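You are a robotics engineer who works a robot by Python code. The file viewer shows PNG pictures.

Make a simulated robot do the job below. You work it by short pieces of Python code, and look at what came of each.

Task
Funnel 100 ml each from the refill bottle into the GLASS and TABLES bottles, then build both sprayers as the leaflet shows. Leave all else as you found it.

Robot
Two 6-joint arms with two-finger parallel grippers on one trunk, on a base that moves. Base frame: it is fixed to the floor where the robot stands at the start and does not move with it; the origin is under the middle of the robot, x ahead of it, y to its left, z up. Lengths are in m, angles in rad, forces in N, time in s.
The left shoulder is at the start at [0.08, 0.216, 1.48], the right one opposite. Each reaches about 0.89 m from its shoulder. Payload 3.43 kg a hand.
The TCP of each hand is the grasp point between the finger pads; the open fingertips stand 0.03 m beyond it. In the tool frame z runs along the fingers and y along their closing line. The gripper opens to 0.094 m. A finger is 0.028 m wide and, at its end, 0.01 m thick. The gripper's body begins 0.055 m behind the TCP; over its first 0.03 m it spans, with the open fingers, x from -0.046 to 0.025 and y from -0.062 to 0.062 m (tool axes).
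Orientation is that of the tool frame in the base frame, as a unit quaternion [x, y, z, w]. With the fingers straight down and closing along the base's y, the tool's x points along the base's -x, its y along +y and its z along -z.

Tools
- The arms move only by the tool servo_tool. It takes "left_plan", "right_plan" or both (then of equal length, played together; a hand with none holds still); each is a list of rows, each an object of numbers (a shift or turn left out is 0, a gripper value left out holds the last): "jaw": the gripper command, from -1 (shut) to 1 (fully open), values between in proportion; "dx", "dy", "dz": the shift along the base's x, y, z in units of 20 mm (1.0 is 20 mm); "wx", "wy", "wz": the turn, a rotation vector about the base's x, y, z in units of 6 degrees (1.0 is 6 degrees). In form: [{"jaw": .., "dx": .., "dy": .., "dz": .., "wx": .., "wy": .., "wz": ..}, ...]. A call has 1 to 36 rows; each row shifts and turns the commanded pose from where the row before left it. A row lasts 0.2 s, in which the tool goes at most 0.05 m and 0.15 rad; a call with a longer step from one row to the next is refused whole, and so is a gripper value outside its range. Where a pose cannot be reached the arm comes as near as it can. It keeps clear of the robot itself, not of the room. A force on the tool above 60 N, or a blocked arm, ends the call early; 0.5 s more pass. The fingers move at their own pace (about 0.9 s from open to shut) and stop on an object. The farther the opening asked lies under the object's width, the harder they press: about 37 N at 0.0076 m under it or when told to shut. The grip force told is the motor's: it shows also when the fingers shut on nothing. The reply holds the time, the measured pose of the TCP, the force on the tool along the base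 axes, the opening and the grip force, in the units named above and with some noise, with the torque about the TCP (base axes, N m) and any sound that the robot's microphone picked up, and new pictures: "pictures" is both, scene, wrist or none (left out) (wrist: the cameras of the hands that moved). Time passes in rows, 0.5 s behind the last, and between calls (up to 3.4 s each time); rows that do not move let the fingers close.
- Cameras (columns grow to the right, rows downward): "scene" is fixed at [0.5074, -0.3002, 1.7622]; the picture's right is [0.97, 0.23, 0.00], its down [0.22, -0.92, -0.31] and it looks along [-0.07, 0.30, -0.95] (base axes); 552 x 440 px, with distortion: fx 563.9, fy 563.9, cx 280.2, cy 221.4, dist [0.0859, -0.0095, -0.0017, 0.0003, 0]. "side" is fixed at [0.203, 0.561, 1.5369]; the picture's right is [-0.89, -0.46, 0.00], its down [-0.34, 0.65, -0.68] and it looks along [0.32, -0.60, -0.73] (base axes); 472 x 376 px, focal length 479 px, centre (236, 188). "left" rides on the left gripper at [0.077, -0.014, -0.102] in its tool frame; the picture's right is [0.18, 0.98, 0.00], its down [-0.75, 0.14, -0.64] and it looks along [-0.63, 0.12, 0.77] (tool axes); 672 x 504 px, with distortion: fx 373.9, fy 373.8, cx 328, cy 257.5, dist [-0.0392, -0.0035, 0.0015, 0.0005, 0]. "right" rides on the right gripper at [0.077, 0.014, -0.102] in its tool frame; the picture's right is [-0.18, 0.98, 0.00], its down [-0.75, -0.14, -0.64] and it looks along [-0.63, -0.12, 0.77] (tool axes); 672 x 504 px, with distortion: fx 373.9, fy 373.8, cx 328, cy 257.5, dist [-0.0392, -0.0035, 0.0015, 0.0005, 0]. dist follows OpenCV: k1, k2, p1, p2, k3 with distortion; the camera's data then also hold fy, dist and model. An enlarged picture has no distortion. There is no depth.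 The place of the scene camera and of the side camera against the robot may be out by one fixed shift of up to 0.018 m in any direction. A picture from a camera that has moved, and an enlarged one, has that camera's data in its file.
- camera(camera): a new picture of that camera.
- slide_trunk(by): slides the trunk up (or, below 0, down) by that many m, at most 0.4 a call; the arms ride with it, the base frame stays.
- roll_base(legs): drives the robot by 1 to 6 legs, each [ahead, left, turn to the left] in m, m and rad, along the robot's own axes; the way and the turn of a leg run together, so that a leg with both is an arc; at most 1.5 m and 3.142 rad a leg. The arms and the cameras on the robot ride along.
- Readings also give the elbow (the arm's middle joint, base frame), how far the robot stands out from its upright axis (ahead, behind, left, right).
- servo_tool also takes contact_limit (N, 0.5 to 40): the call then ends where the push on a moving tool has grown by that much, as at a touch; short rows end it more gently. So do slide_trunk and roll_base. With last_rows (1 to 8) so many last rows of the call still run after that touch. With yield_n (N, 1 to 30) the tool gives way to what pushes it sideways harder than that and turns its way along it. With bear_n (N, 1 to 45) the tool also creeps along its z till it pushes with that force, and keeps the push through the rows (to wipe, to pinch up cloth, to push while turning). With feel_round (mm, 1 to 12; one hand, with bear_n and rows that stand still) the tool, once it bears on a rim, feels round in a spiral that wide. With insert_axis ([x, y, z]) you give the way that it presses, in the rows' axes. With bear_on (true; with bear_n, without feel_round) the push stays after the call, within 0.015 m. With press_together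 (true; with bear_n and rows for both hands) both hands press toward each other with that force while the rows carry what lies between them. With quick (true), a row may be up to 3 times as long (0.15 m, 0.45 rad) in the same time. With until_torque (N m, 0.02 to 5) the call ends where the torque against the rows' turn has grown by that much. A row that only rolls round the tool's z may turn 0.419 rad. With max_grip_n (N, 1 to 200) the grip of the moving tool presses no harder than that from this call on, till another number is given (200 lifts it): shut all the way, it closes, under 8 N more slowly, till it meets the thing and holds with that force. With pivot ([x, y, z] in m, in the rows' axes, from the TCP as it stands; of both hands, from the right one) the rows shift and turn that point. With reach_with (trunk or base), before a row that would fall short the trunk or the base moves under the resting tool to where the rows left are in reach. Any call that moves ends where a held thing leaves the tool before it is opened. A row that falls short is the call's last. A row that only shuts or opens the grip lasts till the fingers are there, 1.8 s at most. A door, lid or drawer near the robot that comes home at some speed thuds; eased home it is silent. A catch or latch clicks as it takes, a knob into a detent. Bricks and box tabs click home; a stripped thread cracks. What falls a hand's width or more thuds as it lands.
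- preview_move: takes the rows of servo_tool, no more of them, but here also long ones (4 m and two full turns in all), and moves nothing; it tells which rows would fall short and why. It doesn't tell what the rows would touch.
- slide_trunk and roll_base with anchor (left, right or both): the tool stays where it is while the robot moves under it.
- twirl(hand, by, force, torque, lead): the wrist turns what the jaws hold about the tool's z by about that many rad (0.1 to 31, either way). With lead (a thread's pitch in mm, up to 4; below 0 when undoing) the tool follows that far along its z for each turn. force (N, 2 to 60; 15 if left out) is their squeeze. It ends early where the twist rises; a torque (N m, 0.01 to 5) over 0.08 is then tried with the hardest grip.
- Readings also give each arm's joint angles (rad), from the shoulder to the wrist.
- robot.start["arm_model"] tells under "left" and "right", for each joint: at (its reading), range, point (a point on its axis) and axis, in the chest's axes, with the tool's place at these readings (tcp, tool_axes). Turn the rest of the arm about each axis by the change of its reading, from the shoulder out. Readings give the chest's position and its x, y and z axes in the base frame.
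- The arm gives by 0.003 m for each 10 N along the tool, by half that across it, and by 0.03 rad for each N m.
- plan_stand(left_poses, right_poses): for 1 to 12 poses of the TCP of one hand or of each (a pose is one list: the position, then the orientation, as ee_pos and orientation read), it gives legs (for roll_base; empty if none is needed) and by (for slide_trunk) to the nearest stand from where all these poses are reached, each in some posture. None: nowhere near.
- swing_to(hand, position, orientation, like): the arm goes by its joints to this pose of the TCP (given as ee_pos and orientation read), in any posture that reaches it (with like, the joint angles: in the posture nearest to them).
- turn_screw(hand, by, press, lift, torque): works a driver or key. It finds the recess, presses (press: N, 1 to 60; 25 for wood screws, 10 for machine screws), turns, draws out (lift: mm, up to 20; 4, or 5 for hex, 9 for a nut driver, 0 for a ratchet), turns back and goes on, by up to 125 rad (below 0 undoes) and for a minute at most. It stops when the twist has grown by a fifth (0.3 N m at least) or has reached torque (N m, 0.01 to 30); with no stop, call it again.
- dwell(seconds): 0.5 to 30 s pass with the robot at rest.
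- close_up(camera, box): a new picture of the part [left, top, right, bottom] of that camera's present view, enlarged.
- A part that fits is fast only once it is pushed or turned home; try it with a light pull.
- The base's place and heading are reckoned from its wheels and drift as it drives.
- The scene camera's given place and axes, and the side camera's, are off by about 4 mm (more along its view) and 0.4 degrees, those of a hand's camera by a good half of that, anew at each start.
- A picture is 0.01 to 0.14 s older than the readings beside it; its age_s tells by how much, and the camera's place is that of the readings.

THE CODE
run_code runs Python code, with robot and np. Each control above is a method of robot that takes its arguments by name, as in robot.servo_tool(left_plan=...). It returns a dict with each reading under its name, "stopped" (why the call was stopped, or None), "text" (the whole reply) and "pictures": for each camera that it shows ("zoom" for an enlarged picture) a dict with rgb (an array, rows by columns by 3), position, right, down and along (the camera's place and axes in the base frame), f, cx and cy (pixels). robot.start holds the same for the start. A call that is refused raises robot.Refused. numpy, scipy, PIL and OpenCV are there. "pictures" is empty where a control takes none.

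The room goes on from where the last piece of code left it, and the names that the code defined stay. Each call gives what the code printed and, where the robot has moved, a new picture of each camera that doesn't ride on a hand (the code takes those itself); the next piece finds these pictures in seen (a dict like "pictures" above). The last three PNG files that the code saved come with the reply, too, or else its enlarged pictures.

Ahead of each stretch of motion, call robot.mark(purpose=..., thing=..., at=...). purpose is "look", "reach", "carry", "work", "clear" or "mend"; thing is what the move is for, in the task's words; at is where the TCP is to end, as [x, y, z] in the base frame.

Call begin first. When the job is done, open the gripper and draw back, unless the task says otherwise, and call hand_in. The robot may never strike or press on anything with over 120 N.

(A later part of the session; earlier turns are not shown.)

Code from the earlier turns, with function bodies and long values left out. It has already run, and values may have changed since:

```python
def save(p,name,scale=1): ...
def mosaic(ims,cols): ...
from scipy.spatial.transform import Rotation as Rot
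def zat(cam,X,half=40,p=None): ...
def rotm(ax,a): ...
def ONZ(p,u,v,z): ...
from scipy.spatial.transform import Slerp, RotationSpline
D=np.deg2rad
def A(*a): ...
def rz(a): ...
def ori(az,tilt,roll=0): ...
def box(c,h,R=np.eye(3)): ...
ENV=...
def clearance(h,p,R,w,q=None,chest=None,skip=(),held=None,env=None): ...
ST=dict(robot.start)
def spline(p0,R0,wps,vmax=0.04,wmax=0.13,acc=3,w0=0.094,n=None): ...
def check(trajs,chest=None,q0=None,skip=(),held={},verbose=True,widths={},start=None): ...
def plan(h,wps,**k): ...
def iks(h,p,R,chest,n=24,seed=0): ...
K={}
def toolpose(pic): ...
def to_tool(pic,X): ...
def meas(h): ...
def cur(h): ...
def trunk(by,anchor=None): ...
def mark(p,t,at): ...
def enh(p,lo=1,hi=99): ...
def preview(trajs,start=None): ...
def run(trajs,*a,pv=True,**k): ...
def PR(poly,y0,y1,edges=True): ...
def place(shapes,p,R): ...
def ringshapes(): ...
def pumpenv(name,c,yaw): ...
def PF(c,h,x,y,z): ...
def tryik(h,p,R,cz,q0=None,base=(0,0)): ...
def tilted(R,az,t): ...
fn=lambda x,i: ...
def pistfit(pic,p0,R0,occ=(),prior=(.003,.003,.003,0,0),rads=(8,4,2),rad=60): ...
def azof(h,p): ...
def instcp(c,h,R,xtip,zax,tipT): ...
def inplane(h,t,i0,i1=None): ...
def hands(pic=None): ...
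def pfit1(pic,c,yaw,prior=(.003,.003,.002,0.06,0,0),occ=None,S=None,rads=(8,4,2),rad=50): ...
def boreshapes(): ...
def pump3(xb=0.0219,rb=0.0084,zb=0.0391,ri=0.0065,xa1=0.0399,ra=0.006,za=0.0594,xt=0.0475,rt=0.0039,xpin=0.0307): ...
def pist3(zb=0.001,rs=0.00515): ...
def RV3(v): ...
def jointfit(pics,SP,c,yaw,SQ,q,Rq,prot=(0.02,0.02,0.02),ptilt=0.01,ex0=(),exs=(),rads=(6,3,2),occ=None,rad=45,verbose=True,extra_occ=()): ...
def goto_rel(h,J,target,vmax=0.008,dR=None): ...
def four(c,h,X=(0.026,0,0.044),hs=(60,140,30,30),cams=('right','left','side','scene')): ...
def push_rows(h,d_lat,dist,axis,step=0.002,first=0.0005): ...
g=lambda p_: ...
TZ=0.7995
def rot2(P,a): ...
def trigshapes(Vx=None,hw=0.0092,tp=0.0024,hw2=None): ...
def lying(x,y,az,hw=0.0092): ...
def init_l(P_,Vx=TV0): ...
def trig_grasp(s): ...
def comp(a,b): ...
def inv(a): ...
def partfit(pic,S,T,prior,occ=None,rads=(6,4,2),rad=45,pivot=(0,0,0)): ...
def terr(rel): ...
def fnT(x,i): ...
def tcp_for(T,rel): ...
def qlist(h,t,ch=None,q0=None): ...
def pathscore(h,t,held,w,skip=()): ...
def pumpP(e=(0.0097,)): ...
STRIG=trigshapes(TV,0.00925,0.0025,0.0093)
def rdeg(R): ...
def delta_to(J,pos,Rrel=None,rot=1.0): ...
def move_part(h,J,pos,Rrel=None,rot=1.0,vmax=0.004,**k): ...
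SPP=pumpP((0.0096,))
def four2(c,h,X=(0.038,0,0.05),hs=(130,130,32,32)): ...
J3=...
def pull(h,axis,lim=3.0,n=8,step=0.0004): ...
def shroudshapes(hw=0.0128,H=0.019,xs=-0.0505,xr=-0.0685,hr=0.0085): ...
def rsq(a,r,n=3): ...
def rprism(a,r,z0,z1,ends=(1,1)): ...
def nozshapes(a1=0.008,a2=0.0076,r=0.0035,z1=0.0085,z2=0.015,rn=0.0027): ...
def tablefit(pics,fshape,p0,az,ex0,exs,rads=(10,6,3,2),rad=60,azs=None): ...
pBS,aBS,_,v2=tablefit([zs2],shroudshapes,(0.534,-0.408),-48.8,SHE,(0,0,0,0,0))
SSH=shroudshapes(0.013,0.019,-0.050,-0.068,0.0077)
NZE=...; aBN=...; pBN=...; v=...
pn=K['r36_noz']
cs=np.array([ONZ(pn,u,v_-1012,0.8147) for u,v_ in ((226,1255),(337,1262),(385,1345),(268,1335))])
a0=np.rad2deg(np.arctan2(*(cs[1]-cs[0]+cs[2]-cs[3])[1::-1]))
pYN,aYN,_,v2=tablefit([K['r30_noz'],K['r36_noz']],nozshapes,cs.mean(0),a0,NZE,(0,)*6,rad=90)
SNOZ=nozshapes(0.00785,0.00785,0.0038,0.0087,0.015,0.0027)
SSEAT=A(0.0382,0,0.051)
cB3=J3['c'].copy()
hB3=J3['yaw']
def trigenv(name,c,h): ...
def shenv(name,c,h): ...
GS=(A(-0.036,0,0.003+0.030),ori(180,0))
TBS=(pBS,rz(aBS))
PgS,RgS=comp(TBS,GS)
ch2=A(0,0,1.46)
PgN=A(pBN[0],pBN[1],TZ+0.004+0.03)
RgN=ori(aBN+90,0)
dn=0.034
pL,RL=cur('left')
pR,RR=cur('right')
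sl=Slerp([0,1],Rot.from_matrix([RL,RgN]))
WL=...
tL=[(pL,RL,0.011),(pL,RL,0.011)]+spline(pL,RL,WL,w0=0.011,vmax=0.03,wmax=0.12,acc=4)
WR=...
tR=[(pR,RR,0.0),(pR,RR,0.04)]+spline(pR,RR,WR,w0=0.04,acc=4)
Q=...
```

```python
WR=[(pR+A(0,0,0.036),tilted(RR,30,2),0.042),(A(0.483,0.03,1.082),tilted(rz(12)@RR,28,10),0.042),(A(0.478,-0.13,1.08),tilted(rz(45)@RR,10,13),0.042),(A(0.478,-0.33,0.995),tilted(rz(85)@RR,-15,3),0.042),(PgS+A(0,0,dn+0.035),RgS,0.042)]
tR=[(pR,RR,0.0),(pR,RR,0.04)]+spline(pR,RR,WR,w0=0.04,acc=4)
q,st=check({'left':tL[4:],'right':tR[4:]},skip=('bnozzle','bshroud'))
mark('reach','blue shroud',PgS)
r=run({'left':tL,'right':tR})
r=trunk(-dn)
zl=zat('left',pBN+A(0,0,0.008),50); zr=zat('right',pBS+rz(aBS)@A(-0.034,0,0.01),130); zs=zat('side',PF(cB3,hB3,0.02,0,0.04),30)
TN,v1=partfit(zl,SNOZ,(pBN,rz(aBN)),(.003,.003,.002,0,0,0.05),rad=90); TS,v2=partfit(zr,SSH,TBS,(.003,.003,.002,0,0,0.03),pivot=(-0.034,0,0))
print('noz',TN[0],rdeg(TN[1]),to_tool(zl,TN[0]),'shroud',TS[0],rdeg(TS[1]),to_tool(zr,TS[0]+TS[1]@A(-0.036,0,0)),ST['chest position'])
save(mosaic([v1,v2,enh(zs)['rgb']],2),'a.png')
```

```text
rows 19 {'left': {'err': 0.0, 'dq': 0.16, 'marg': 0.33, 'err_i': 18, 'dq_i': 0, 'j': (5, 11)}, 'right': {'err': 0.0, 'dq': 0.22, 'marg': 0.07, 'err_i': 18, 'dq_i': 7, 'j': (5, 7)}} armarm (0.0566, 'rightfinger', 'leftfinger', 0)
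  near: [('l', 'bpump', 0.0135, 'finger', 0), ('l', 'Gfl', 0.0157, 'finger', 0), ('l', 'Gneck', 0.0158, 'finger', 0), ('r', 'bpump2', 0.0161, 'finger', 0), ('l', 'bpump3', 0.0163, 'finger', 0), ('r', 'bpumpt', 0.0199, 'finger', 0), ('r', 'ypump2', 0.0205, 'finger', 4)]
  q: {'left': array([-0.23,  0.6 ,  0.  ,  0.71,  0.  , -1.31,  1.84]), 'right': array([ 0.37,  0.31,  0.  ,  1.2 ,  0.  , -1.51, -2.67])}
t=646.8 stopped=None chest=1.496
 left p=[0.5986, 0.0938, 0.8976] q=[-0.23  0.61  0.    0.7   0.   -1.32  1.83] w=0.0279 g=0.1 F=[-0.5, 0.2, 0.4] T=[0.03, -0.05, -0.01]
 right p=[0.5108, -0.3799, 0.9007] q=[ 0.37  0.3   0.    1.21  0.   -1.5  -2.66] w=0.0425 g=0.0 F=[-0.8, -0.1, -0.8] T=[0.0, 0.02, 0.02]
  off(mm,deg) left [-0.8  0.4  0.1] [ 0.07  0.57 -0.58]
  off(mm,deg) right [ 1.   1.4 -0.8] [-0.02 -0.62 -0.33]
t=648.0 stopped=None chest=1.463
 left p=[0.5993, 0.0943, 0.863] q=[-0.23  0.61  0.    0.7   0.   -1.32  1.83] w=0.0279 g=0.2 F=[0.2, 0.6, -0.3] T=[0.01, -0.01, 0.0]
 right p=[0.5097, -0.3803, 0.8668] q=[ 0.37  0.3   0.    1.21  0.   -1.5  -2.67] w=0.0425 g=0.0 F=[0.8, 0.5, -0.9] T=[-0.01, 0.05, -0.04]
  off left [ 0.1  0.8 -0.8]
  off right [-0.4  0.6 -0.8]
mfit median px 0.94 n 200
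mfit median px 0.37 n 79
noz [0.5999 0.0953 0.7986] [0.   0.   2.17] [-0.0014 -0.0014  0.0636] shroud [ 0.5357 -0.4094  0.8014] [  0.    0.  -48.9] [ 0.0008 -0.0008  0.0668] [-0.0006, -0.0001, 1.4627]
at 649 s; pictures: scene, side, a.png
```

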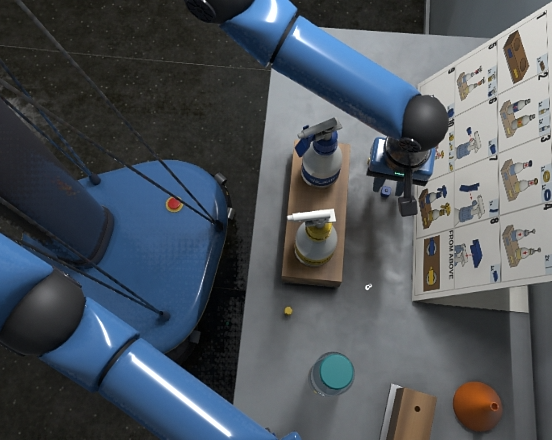

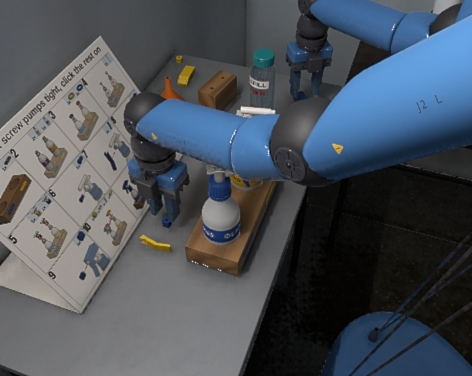

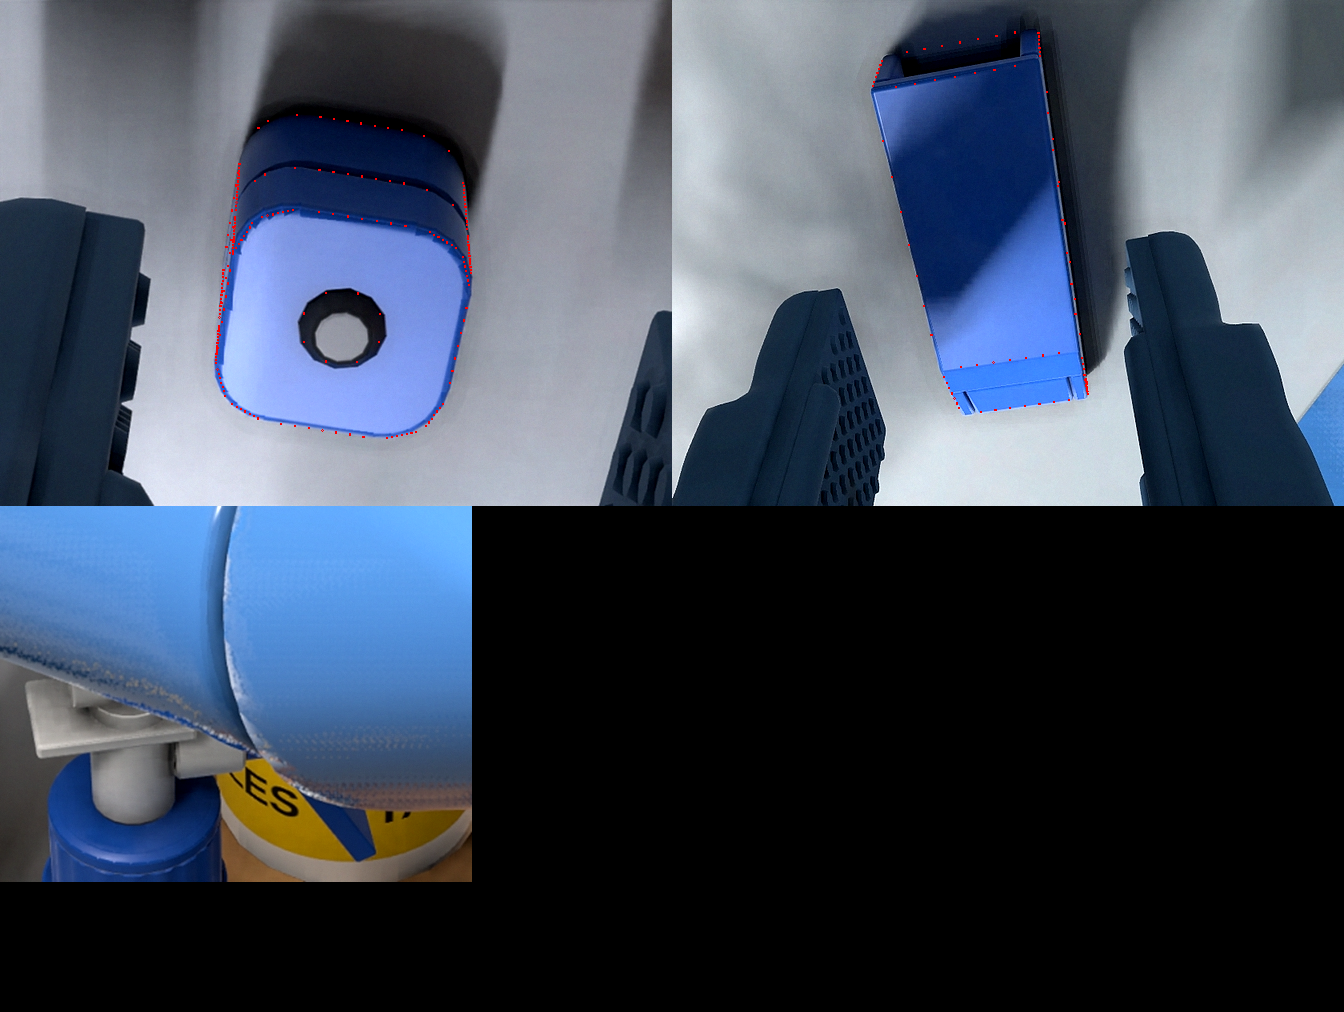

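```python
pL,RL=cur('left'); pR,RR=cur('right')
tl=pL+RL@(to_tool(zl,TN[0])-A(0,-0.0004,0.0345)); tr=pR+RR@(to_tool(zr,TS[0]+TS[1]@A(-0.036,0,0))-A(0,-0.0008,0.0338)); print(tl,tr)
RgS=rz(-0.4)@RgS
tL=plan('left',[(tl,RgN,0.024)],vmax=0.009,acc=2,n=5); tR=plan('right',[(tr,RgS,0.036)],vmax=0.009,acc=2,n=5)
mark('reach','blue shroud',tr)
r=run({'left':tL,'right':tR},free=False)
r=run({'left':[(tl,RgN,0.0)],'right':[(tr,RgS,0.0)]},free=False,max_grip_n=30)
zl=zat('left',TN[0]+A(0,0,0.008),55); zr=zat('right',TS[0]+TS[1]@A(-0.025,0,0.012),150)
TN,v1=partfit(zl,SNOZ,TN,(.003,.003,.002,0.005,0.005,0.03),rad=70); TS,v2=partfit(zr,SSH,TS,(.003,.003,.002,0.005,0.005,0.02),pivot=(-0.034,0,0))
relN=comp(inv(toolpose(zl)),TN); relS=comp(inv(toolpose(zr)),TS)
print('noz',relN[0],rdeg(relN[1]@RgN@rz(-aBN)),'shroud',relS[0]+relS[1]@A(-0.036,0,0),rdeg(relS[1]@GS[1]))
save(mosaic([v1,v2],2),'a.png')
```

```text
[0.6001 0.0954 0.8343] [ 0.5106 -0.3812  0.8342]
t=650.4 stopped=None chest=1.464
 left p=[0.6006, 0.0952, 0.8351] q=[-0.23  0.72  0.    0.39 -0.   -1.11  1.84] w=0.0239 g=0.1 F=[-0.1, 0.1, 0.4] T=[-0.01, 0.0, 0.0]
 right p=[0.5096, -0.3818, 0.8344] q=[ 0.37  0.33  0.    1.06  0.   -1.39 -2.67] w=0.0364 g=0.1 F=[-0.2, 0.3, 0.0] T=[-0.01, 0.03, -0.01]
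  off(mm,deg) left [ 0.5 -0.2  0.8] [ 0.16  0.   -0.09]
  off(mm,deg) right [-1.  -0.6  0.2] [ 0.11 -0.3   0.27]
t=652.3 stopped=None chest=1.463
 left p=[0.6001, 0.0963, 0.8334] q=[-0.23  0.72  0.    0.39 -0.   -1.11  1.84] w=0.0155 g=28.7 F=[0.2, -0.4, 0.5] mean=[0.08, -0.09, 0.59] T=[-0.04, 0.0, 0.0]
 right p=[0.509, -0.3803, 0.8344] q=[ 0.37  0.33  0.    1.06  0.   -1.39 -2.67] w=0.0255 g=29.0 F=[0.7, -1.5, 2.5] mean=[0.03, -0.16, 0.84] T=[0.04, 0.06, 0.02]
  off(mm,deg) left [ 0.   0.9 -0.9] [ 0.16  0.   -0.09]
  off(mm,deg) right [-1.6  0.9  0.2] [0.   0.   0.17]
mfit median px 0.49 n 103
mfit median px 0.44 n 50
noz [-0.0001 -0.0005  0.0353] [-0.23  0.22 -4.57] shroud [ 0.0009 -0.0005  0.0341] [ 0.01  0.06 -0.3 ]
at 653 s; pictures: scene, side, a.png
```

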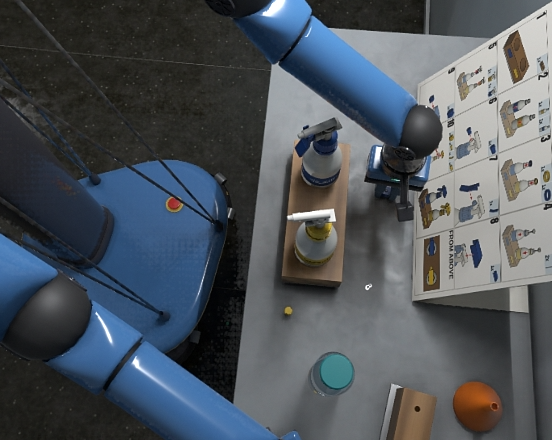

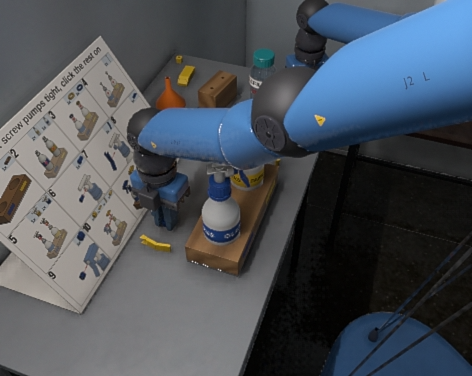

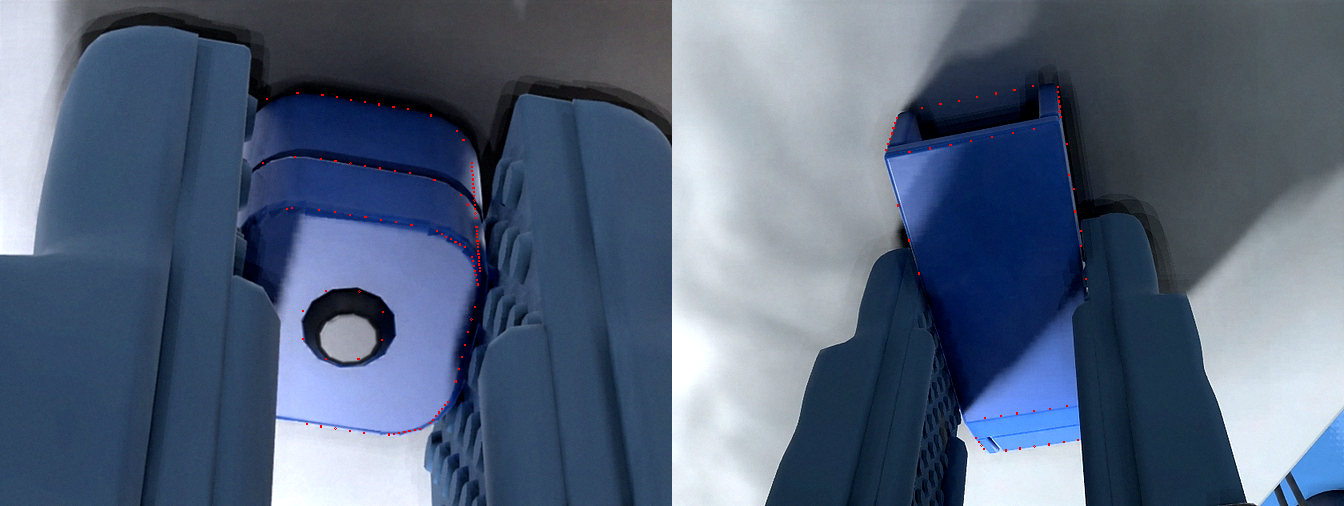

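```python
ENV.pop('bnozzle',None); ENV.pop('bshroud',None)
relN=(relN[0]-A(0,-0.0004,0),RgN.T@rz(aBN)); relS=(A(0.0009+0.036,0.0001,0.0341),GS[1].T)
mark('carry','blue shroud',PF(cB3,hB3,0.002,0,0.085))
r=trunk(0.034)
pL,RL=cur('left'); pR,RR=cur('right')
PpS,RpS=tcp_for((PF(cB3,hB3,*SSEAT)+A(0,0,0.021),rz(hB3)),relS)
RinsN=ori(-82,90,180); PwN=PF(cB3,98,0.118,0,0.0595)
sl=Slerp([0,1],Rot.from_matrix([RL,RinsN])); print(rdeg(RinsN@RL.T))
WL=[(pL+A(0,0.004,0.045),sl(0.02).as_matrix(),0),(A(0.565,0.17,0.975),sl(0.35).as_matrix(),0),(A(0.495,0.22,1.012),sl(0.8).as_matrix(),0),(PwN,RinsN,0)]
tL=spline(pL,RL,WL,w0=0,vmax=0.035,acc=4)
WR=[(pR+A(-0.004,0.004,0.05),rz(-3)@RR,0),(A(0.478,-0.32,1.0),tilted(rz(-15)@RR,-15,3),0),(A(0.47,-0.13,1.088),tilted(rz(-55)@RR,10,14),0),(A(0.472,0.02,1.088),tilted(rz(-8)@RpS,30,9),0),(PpS+A(0,-0.004,0.007),tilted(RpS,35,1.5),0),(PpS,RpS,0)]
tR=spline(pR,RR,WR,w0=0,acc=4)
hS=np.array([relS[0]+relS[1]@A(x_,y_,0) for x_ in np.linspace(0,-0.068,6) for y_ in(-0.013,0,0.013)]); hN=np.array([relN[0]])
q,st=check({'left':tL,'right':tR},held={'right':hS,'left':hN},widths={'left':0.016,'right':0.026}); print(len(tL),len(tR))
print(preview({'left':tL,'right':tR}))
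```

```text
t=654.1 stopped=None chest=1.497
 left p=[0.5997, 0.0963, 0.8679] q=[-0.23  0.71  0.    0.41 -0.   -1.12  1.84] w=0.0155 g=27.5 F=[-0.3, 0.3, -0.9] T=[-0.03, 0.04, 0.01]
 right p=[0.51, -0.3819, 0.8662] q=[ 0.37  0.33  0.    1.06  0.   -1.39 -2.67] w=0.0255 g=29.3 F=[0.1, -0.7, 0.0] T=[0.01, 0.01, -0.02]
  off left [-0.4  0.9 -0.6]
  off right [-0.6 -0.7 -2.2]
[-89.76  -7.97   4.59]
rows 21 {'left': {'err': 0.0, 'dq': 0.17, 'marg': 0.09, 'err_i': 20, 'dq_i': 2, 'j': (5, 20)}, 'right': {'err': 0.0, 'dq': 0.22, 'marg': 0.04, 'err_i': 20, 'dq_i': 9, 'j': (5, 17)}} armarm (0.0623, 'leftfinger', 'rightfinger', 20)
  near: [('r', 'bpump2', 0.006, 'held', 20), ('r', 'bpumpt', 0.007, 'held', 20), ('r', 'bpump3', 0.021, 'held', 20), ('r', 'ypump2', 0.0235, 'held', 14), ('l', 'Gbody', 0.0385, 'body', 0), ('r', 'rcap', 0.0385, 'finger', 6), ('l', 'bpump3', 0.0406, 'body', 4)]
  q: {'left': array([ 0.51,  0.21,  0.  ,  1.05,  1.45, -1.92,  1.24]), 'right': array([-0.66,  0.46,  0.  ,  1.49,  0.  , -1.95,  0.  ])}
17 21
every row is in reach
at 655 s; pictures: scene, side
```

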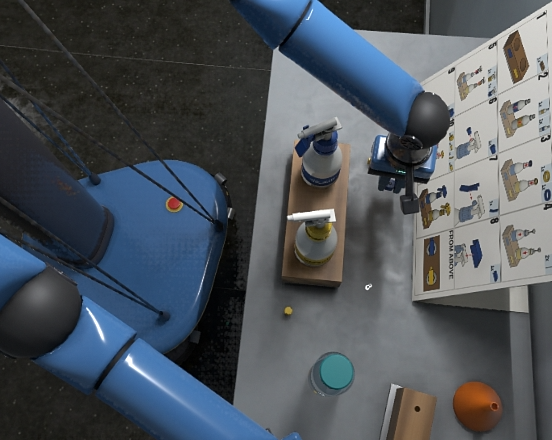

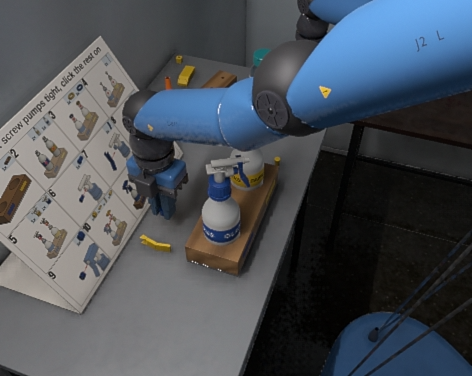

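```python
r=run({'left':tL,'right':tR})
Xw=PF(cB3,hB3,0.01,0,0.062)
pics=[zat('left',Xw,110),zat('right',PF(cB3,hB3,0.025,0,0.07),160),zat('side',Xw,38),zat('scene',Xw,40)]
save(mosaic([enh(z_)['rgb'] for z_ in pics],2),'a.png')
```

```text
t=663.2 stopped=None chest=1.497
 left p=[0.4623, 0.2077, 1.02] q=[ 0.51  0.21  0.    1.06  1.46 -1.92  1.26] w=0.0155 g=28.3 F=[1.0, -0.2, 0.3] T=[-0.01, 0.01, 0.0]
 right p=[0.4771, 0.0907, 1.0659] q=[-0.65  0.46  0.    1.49  0.01 -1.95  0.  ] w=0.0255 g=28.7 F=[-0.2, -0.1, 0.9] T=[0.04, 0.01, -0.03]
  off(mm,deg) left [ 0.8 -0.4  1. ] [-0.03  0.46  0.02]
  off(mm,deg) right [0.1 0.3 0.3] [ 0.14  0.29 -0.31]
at 664 s; pictures: scene, side, a.png
```

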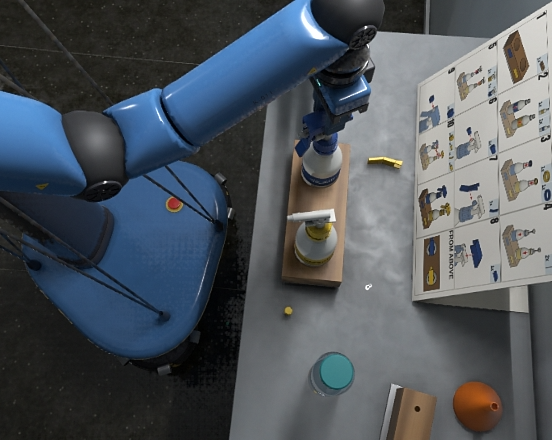

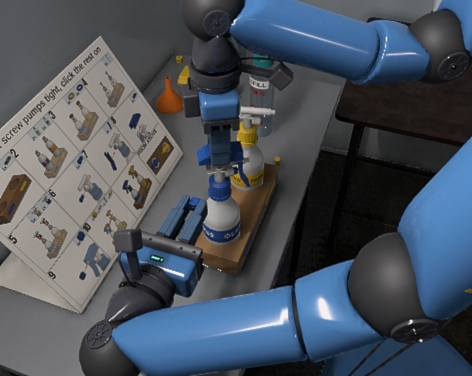

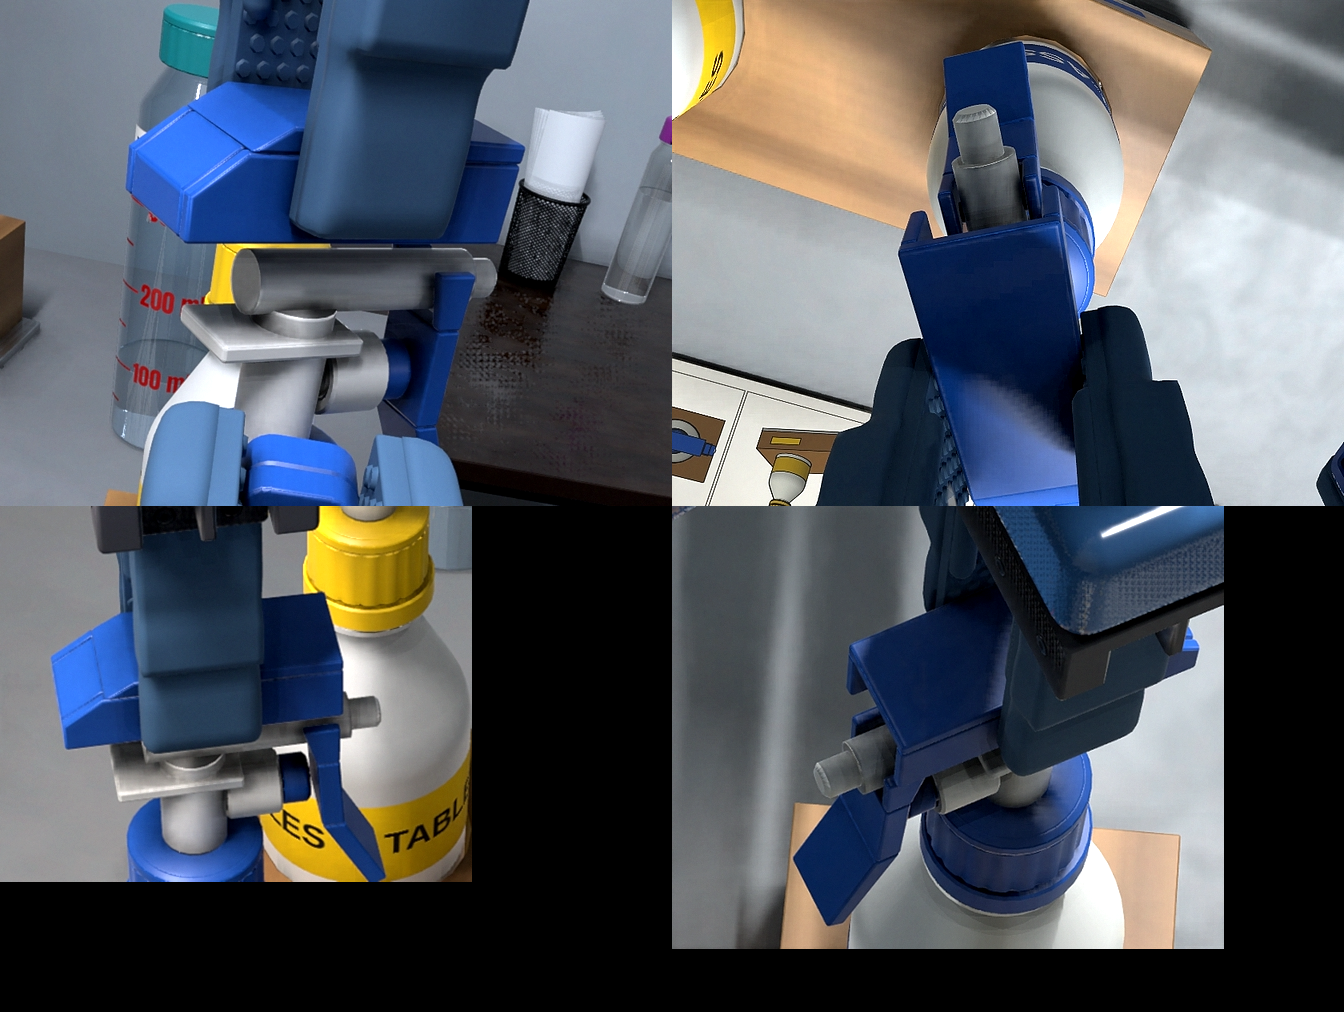

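```python
def shroud2(hw=0.013,H=0.019,xs=-0.050,xr=-0.068,hr=0.0077,zt=0.016,tw=0.0025):
    xk=xs+(xr-xs)*(H-zt)/(H-hr); wall=[(0,0),(0,zt),(xk,zt),(xr,hr),(xr,0)]
    return [PR(wall,hw-tw,hw),PR(wall,-hw,-hw+tw),PR([(0,zt),(0,H),(xs,H),(xk,zt)],-hw,hw),PR([(xk,zt),(xr,hr),(xr,0),(xk-0.006,0)],-hw+tw,hw-tw,edges=False)]
SPT=SPP+place(STRIG,A(0.0361,0,0.0638),np.eye(3))
Tq=comp(meas('right'),relS); Tn=comp(meas('left'),relN)
J=jointfit(pics,SPT,cB3,hB3,lambda e:shroud2(*e),Tq[0],Tq[1],ex0=(0.013,0.019,-0.050,-0.068,0.0077,0.016,0.0025),exs=(.0003,.0003,.0005,.0005,.0005,.0005,.0004),rads=(8,5,3,2),extra_occ=place(SNOZ,*Tn),rad=35)
print('rot',rdeg(J['Rrel'])); save(mosaic(J['views'],2),'a.png')
```

```text
first rel [ 2.3  0.7 -0.9] [np.float64(0.06), np.float64(0.73), np.float64(0.11), np.float64(0.71)] pic shifts [[-1.1, 0.4, -1.1], [-1.1, -1.9, -0.4], [-1.4, -0.4, -0.3], [-1.5, -1.4, -0.6]]
mfit median px 0.51 n 1824
pump [0.4768 0.0904 0.9592] 217.76 up [-0.0038  0.0043  1.    ] | part in pump frame mm [35.89  0.55 70.6 ] extras [ 12.95  19.1  -50.52 -68.33   7.39  16.     2.85]
rot [-0.12  0.73 -0.12]
at 664 s; pictures: a.png
```

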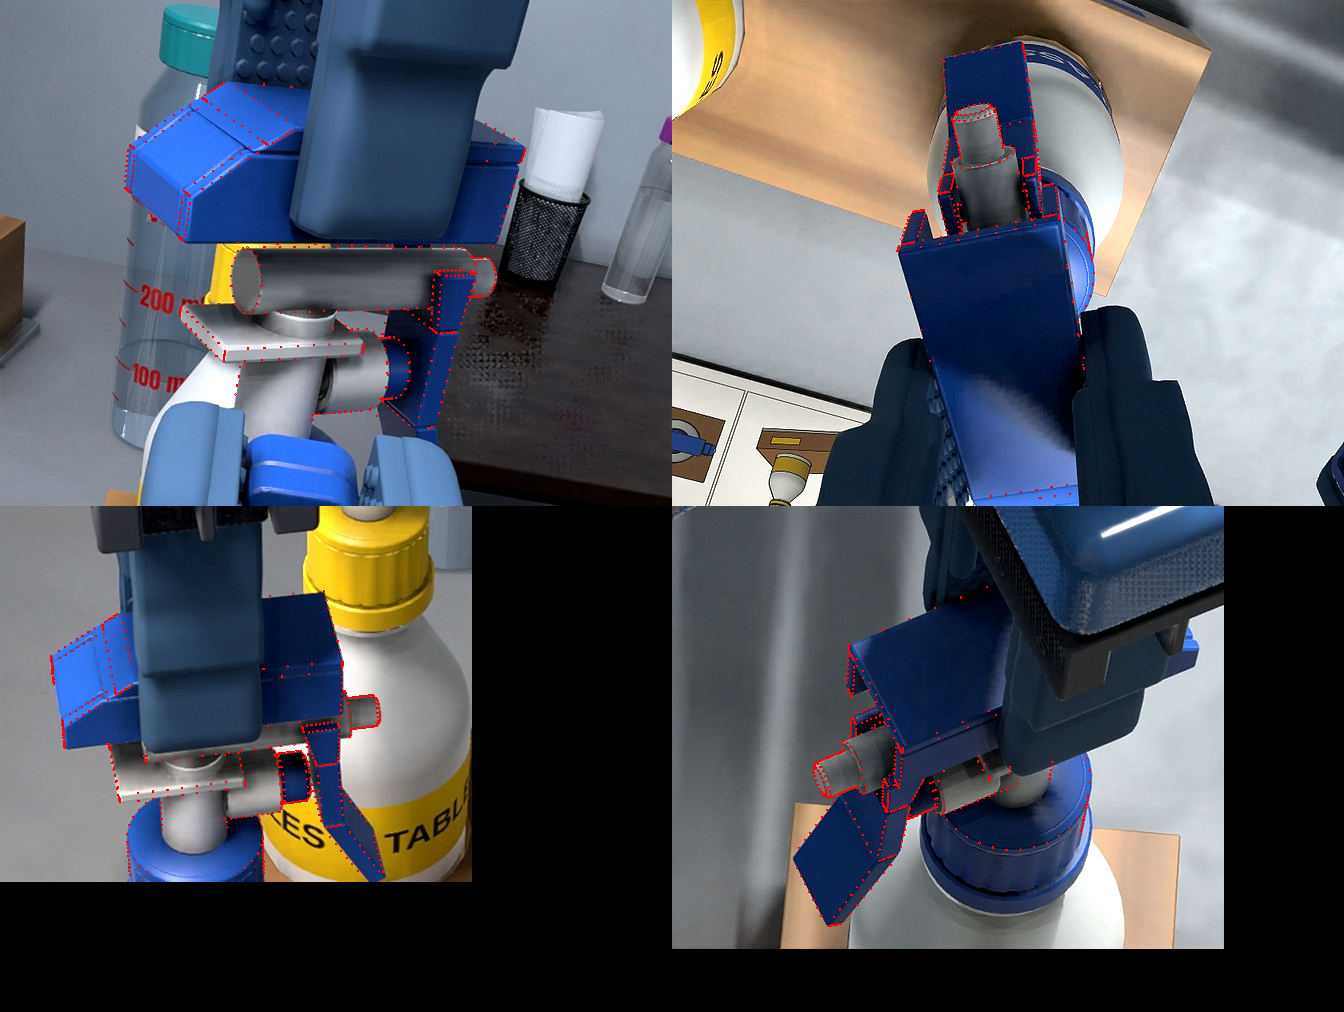

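```python
SSH2=shroud2(0.013,0.019,-0.0504,-0.0682,0.0074,0.016,0.0029)
q_,Rq_=move_part('right',J,(0.0382,0,0.0662),rot=0.8,vmax=0.003)
def fourS(c,h):
    Xw=PF(c,h,0.01,0,0.058); return [zat('left',Xw,110),zat('right',PF(c,h,0.027,0,0.064),150),zat('side',Xw,38),zat('scene',Xw,40)]
pics=fourS(J['c'],J['yaw'])
J=jointfit(pics,SPT,J['c'],J['yaw'],SSH2,q_,Rq_,rads=(6,4,2),extra_occ=place(SNOZ,*Tn),rad=25)
print('rot',rdeg(J['Rrel'])); save(mosaic(J['views'],2),'a.png')
```

```text
t=668.8 stopped=None chest=1.497
 right p=[0.4738, 0.0914, 1.0602] q=[-0.66  0.45  0.    1.48  0.   -1.95  0.01] w=0.0255 g=29.3 F=[0.7, -0.4, -0.3] T=[-0.01, -0.03, -0.01]
  off(mm,deg) right [-1.3  1.6 -0.7] [ 0.17  0.16 -0.2 ]
first rel [ 0.2  0.2 -0.1] [np.float64(0.07), np.float64(0.22), np.float64(0.14), np.float64(0.25)] pic shifts [[0.0, 0.5, -1.2], [0.9, -0.8, 0.2], [-0.1, 0.4, -0.4], [-0.4, -0.5, -0.2]]
mfit median px 0.50 n 1659
pump [0.4768 0.0903 0.9596] 217.93 up [-0.0044  0.0052  1.    ] | part in pump frame mm [37.99 -0.39 66.14] extras []
rot [-0.03 -0.03 -0.36]
at 670 s; pictures: scene, side, a.png
```

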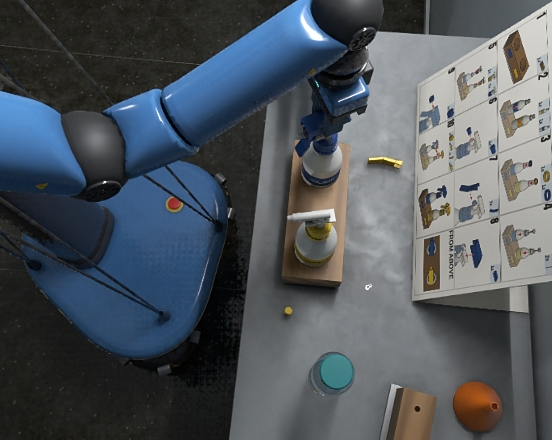

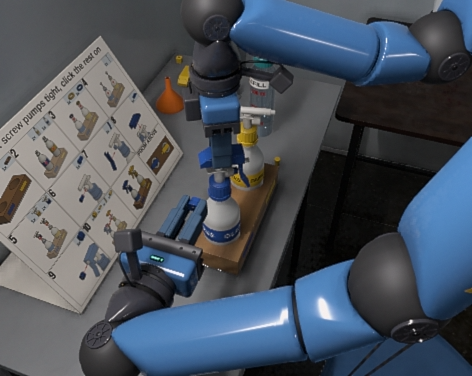

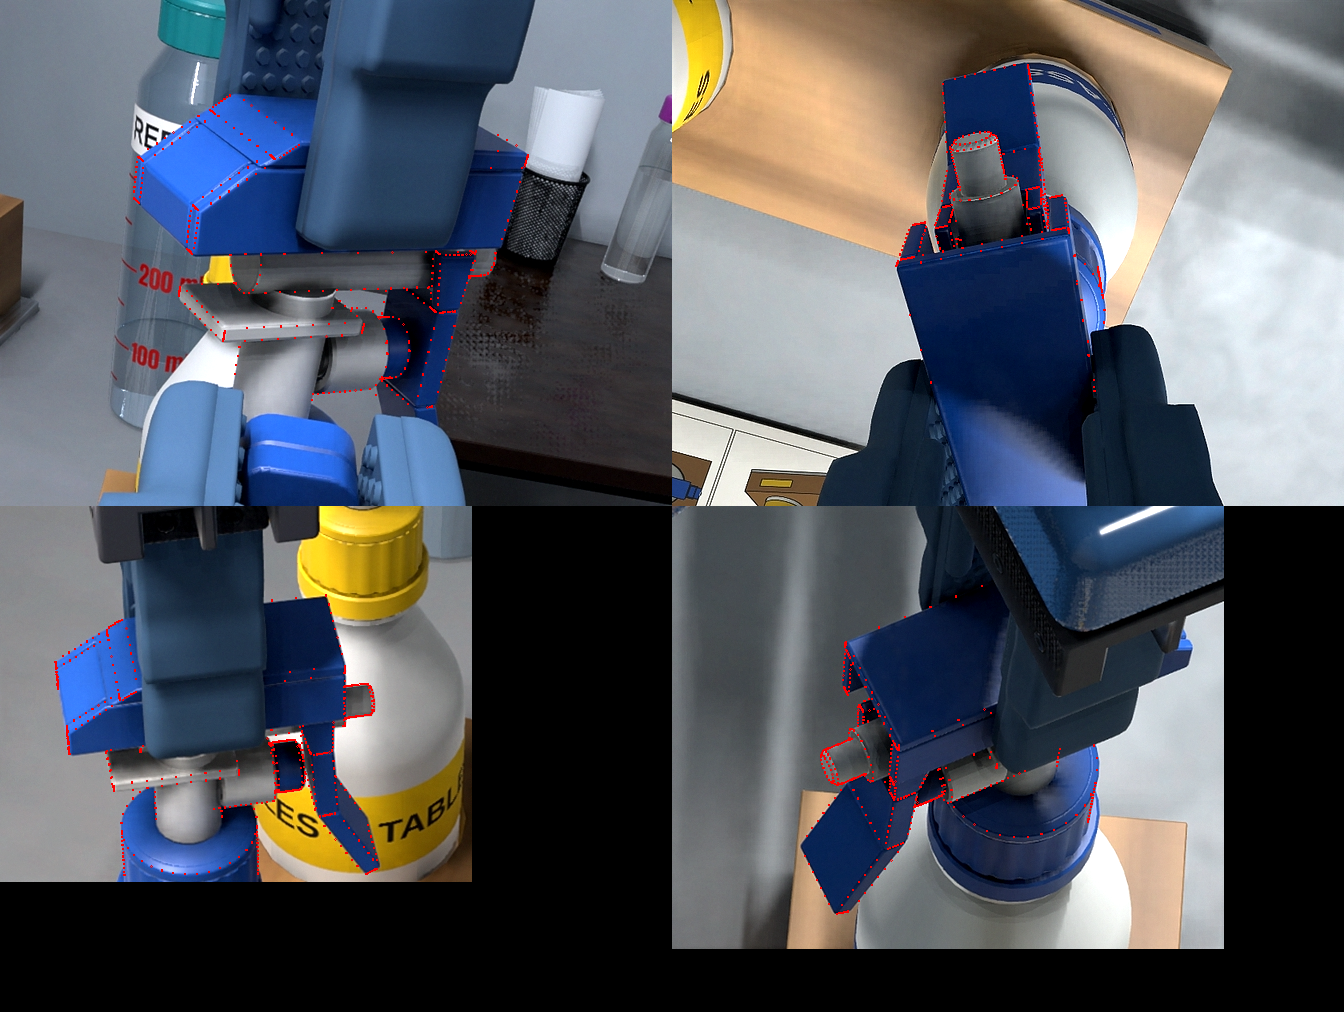

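```python
ax=-J['Rc'][:,2]; pm0=meas('right')[0]
mark('work','blue shroud',cur('right')[0]+0.015*ax)
t=push_rows('right',J['Rc']@A(0.0002,0.0003,0),0.008,ax,step=0.002)
r=run({'right':t},contact_limit=3.5,free=False)
if not r['stopped']:
    t=push_rows('right',A(0,0,0),0.0135,ax,step=0.0018,first=0.0015)
    r=run({'right':t+[t[-1]]},contact_limit=14,free=False)
print('adv',(meas('right')[0]-pm0)@ax)
pics=fourS(J['c'],J['yaw'])
q_=J['c']+J['Rc']@A(0.0382,0,0.051 if 'snap' in r['text'] else 0.0661-(meas('right')[0]-pm0)@ax)
J3=jointfit(pics,SPT,J['c'],J['yaw'],SSH2,q_,J['Rq'],rads=(6,4,2),extra_occ=place(SNOZ,*Tn),rad=25); print('rot',rdeg(J3['Rrel'])); save(mosaic(J3['views'],2),'a.png')
```

```text
t=671.4 stopped=stopped in row 4 (right hand): the force on the tool changed by as much as was asked; the commanded pose now lies on the row's line, as far along as the tool got chest=1.497
 right p=[0.4742, 0.0908, 1.057] q=[-0.66  0.45  0.    1.48  0.   -1.94  0.01] w=0.0255 g=28.6 F=[0.2, -0.4, 1.7] T=[-0.03, -0.03, 0.03]
 stopped in row 4 (right hand): the force on the tool changed by as much as was asked; the commanded pose now lies on the row's line, as far along as the tool got
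  off(mm,deg) right [-0.9  1.4  4.1] [ 0.17  0.16 -0.2 ]
adv 0.0032048190259652467
first rel [-0.5  0.2  0.6] [np.float64(0.13), np.float64(0.08), np.float64(0.12), np.float64(0.2)] pic shifts [[-0.2, 0.6, -1.5], [0.3, -0.8, 0.0], [-0.3, 0.4, -0.5], [-0.6, -0.7, -0.3]]
mfit median px 0.50 n 1583
pump [0.4768 0.0903 0.9591] 217.83 up [-0.004   0.0047  1.    ] | part in pump frame mm [38.4  -0.91 63.5 ] extras []
rot [-0.13  0.06 -0.28]
at 672 s; pictures: scene, side, a.png
```

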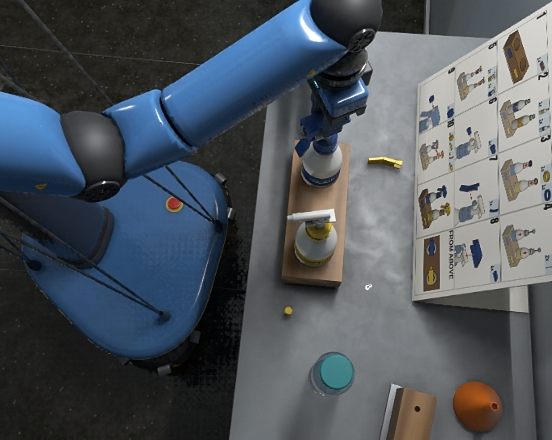

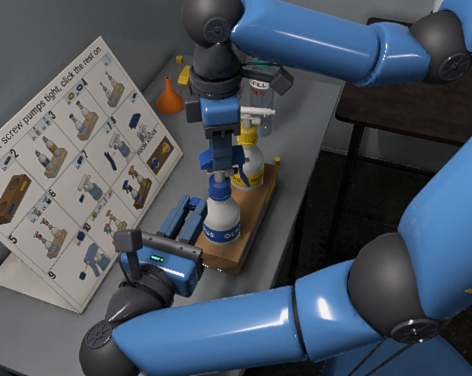

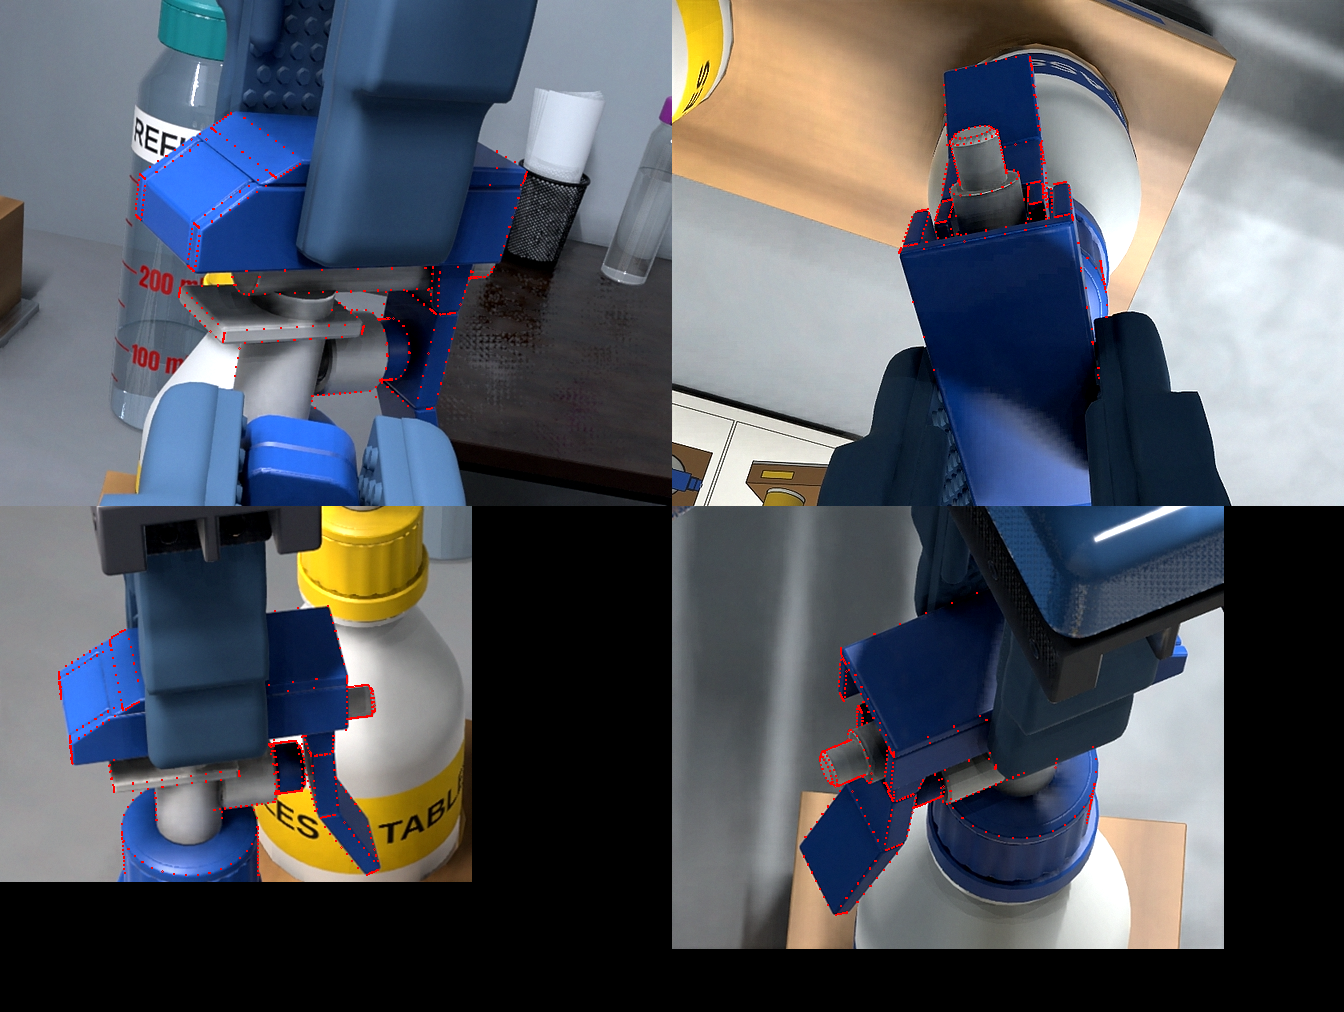

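```python
p,R=cur('right'); ey=J3['Rc'][:,1]; pm0=meas('right')[0]
t=[(p+0.0007*ey-0.0008*ax,R,0.0),(p+0.0011*ey-0.0008*ax,R,0.0)]+[(p+0.0011*ey+s*ax,R,0.0) for s in(0.0005,0.002,0.0035,0.005)]
r=run({'right':t},contact_limit=3.5,free=False); adv=(meas('right')[0]-pm0)@ax; print(adv)
pics=fourS(J['c'],J['yaw'])
J3=jointfit(pics,SPT,J['c'],J['yaw'],SSH2,J['c']+J['Rc']@A(0.0383,0,0.0635-adv),J['Rq'],rads=(6,4,2),extra_occ=place(SNOZ,*Tn),rad=25); print('rot',rdeg(J3['Rrel'])); save(mosaic(J3['views'],2),'a.png')
```

```text
t=677.7 stopped=stopped in row 5 (right hand): the force on the tool changed by as much as was asked; the commanded pose now lies on the row's line, as far along as the tool got chest=1.497
 right p=[0.4746, 0.0909, 1.057] q=[-0.66  0.45  0.    1.48  0.   -1.94  0.01] w=0.0255 g=28.8 F=[-0.5, 1.6, 0.9] T=[-0.02, 0.01, -0.01]
 stopped in row 5 (right hand): the force on the tool changed by as much as was asked; the commanded pose now lies on the row's line, as far along as the tool got
  off(mm,deg) right [-1.2  2.3  5. ] [ 0.17  0.16 -0.2 ]
1.2493174539939406e-06
first rel [-0.   0.4  0. ] [np.float64(0.09), np.float64(0.17), np.float64(0.11), np.float64(0.25)] pic shifts [[0.0, 0.6, -1.5], [0.5, -0.8, 0.0], [-0.2, 0.5, -0.5], [-0.5, -0.6, -0.3]]
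mfit median px 0.50 n 1598
pump [0.4768 0.0903 0.9592] 217.83 up [-0.0025  0.0041  1.    ] | part in pump frame mm [38.07 -0.85 63.54] extras []
rot [-0.15  0.09 -0.22]
at 679 s; pictures: scene, side, a.png
```

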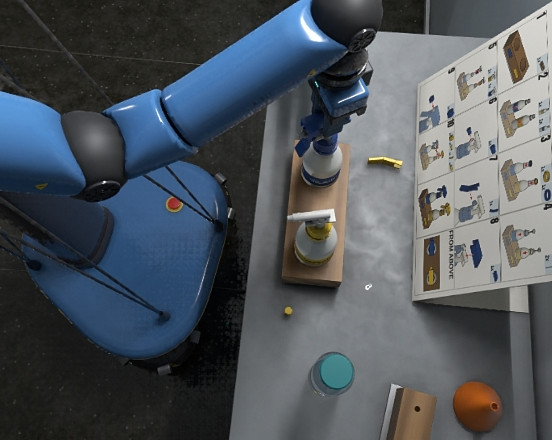

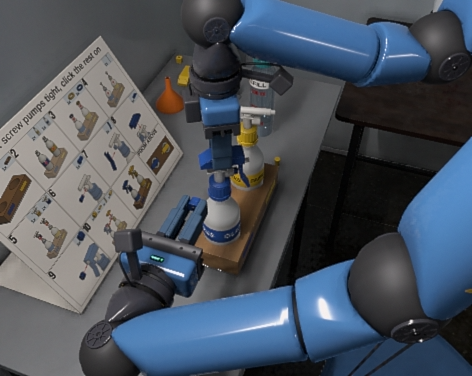

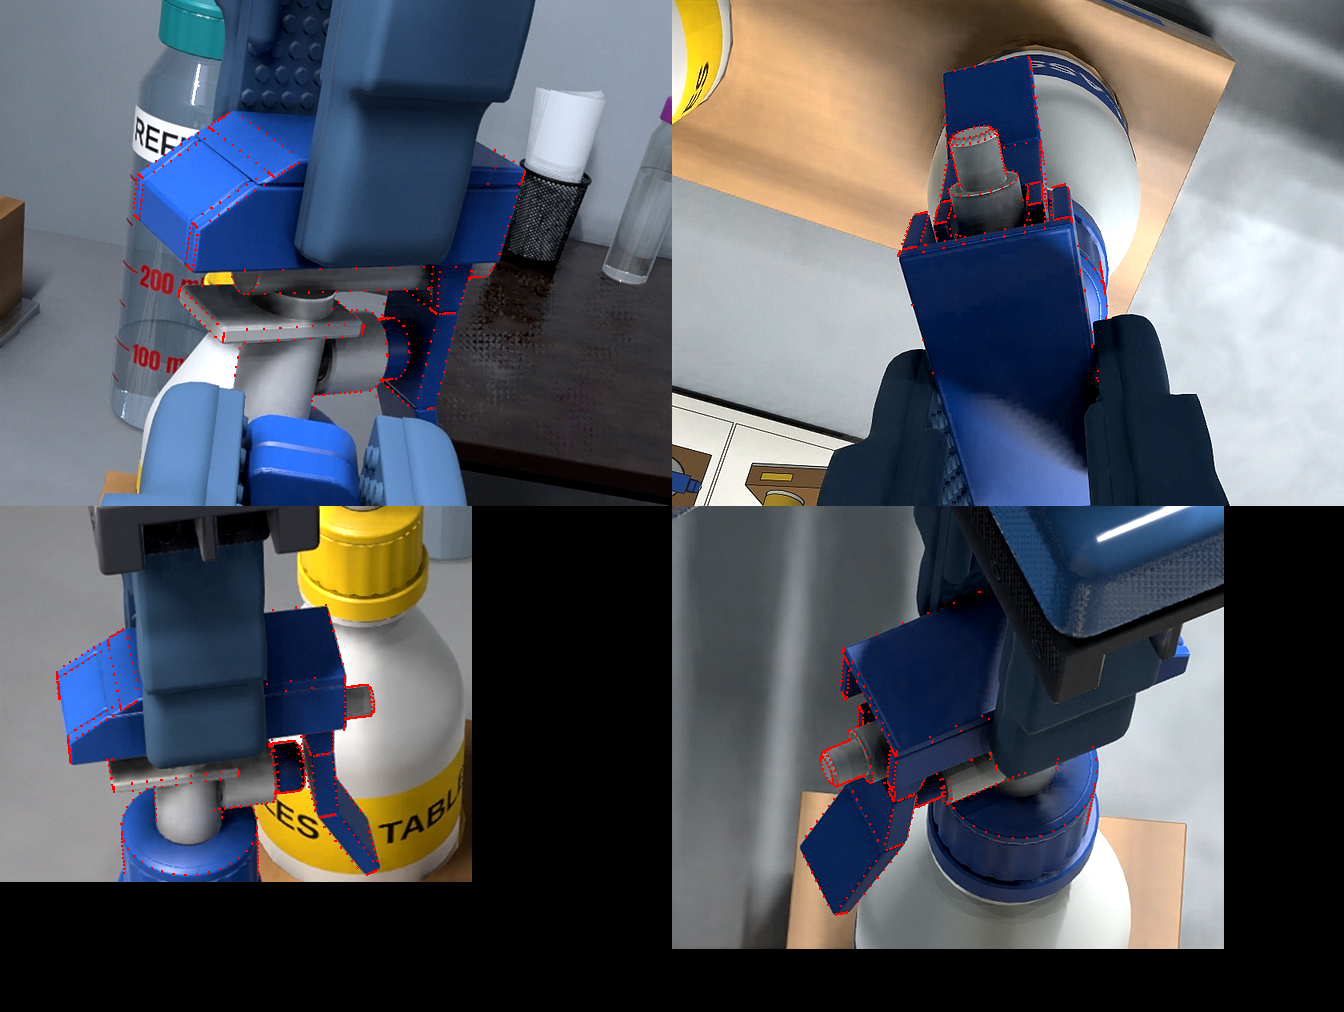

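```python
p,R=cur('right'); print(p-meas('right')[0])
t=[(p+0.0004*ey-0.0015*ax,R,0.0),(p+0.0008*ey-0.0025*ax,R,0.0)]
r=run({'right':t},free=False)
pics=fourS(J['c'],J['yaw'])
J3=jointfit(pics,SPT,J['c'],J['yaw'],SSH2,J['c']+J['Rc']@A(0.0383,0,0.0655),J['Rq'],rads=(6,4,2),extra_occ=place(SNOZ,*Tn),rad=25); print('rot',rdeg(J3['Rrel']))
```

```text
[ 0.0005 -0.0015 -0.    ]
t=683.2 stopped=None chest=1.497
 right p=[0.4748, 0.0892, 1.0603] q=[-0.65  0.45  0.    1.49  0.   -1.95  0.  ] w=0.0255 g=28.4 F=[-0.3, 0.3, 0.6] T=[-0.01, 0.0, 0.04]
  off(mm,deg) right [-0.8  0.4  0.8] [ 0.21  0.05 -0.2 ]
first rel [-0.1 -1.3  0.6] [np.float64(0.17), np.float64(0.11), np.float64(0.23), np.float64(0.23)] pic shifts [[-0.0, 0.6, -1.5], [0.7, -1.1, 0.1], [-0.2, 0.5, -0.5], [-0.5, -0.6, -0.3]]
mfit median px 0.50 n 1641
pump [0.4768 0.0902 0.9593] 217.85 up [-0.0026  0.0041  1.    ] | part in pump frame mm [39.04  0.59 65.98] extras []
rot [ 0.03  0.14 -0.24]
at 684 s; pictures: scene, side, 1083_zoom.png, 1085_zoom.png, 1087_zoom.png
```

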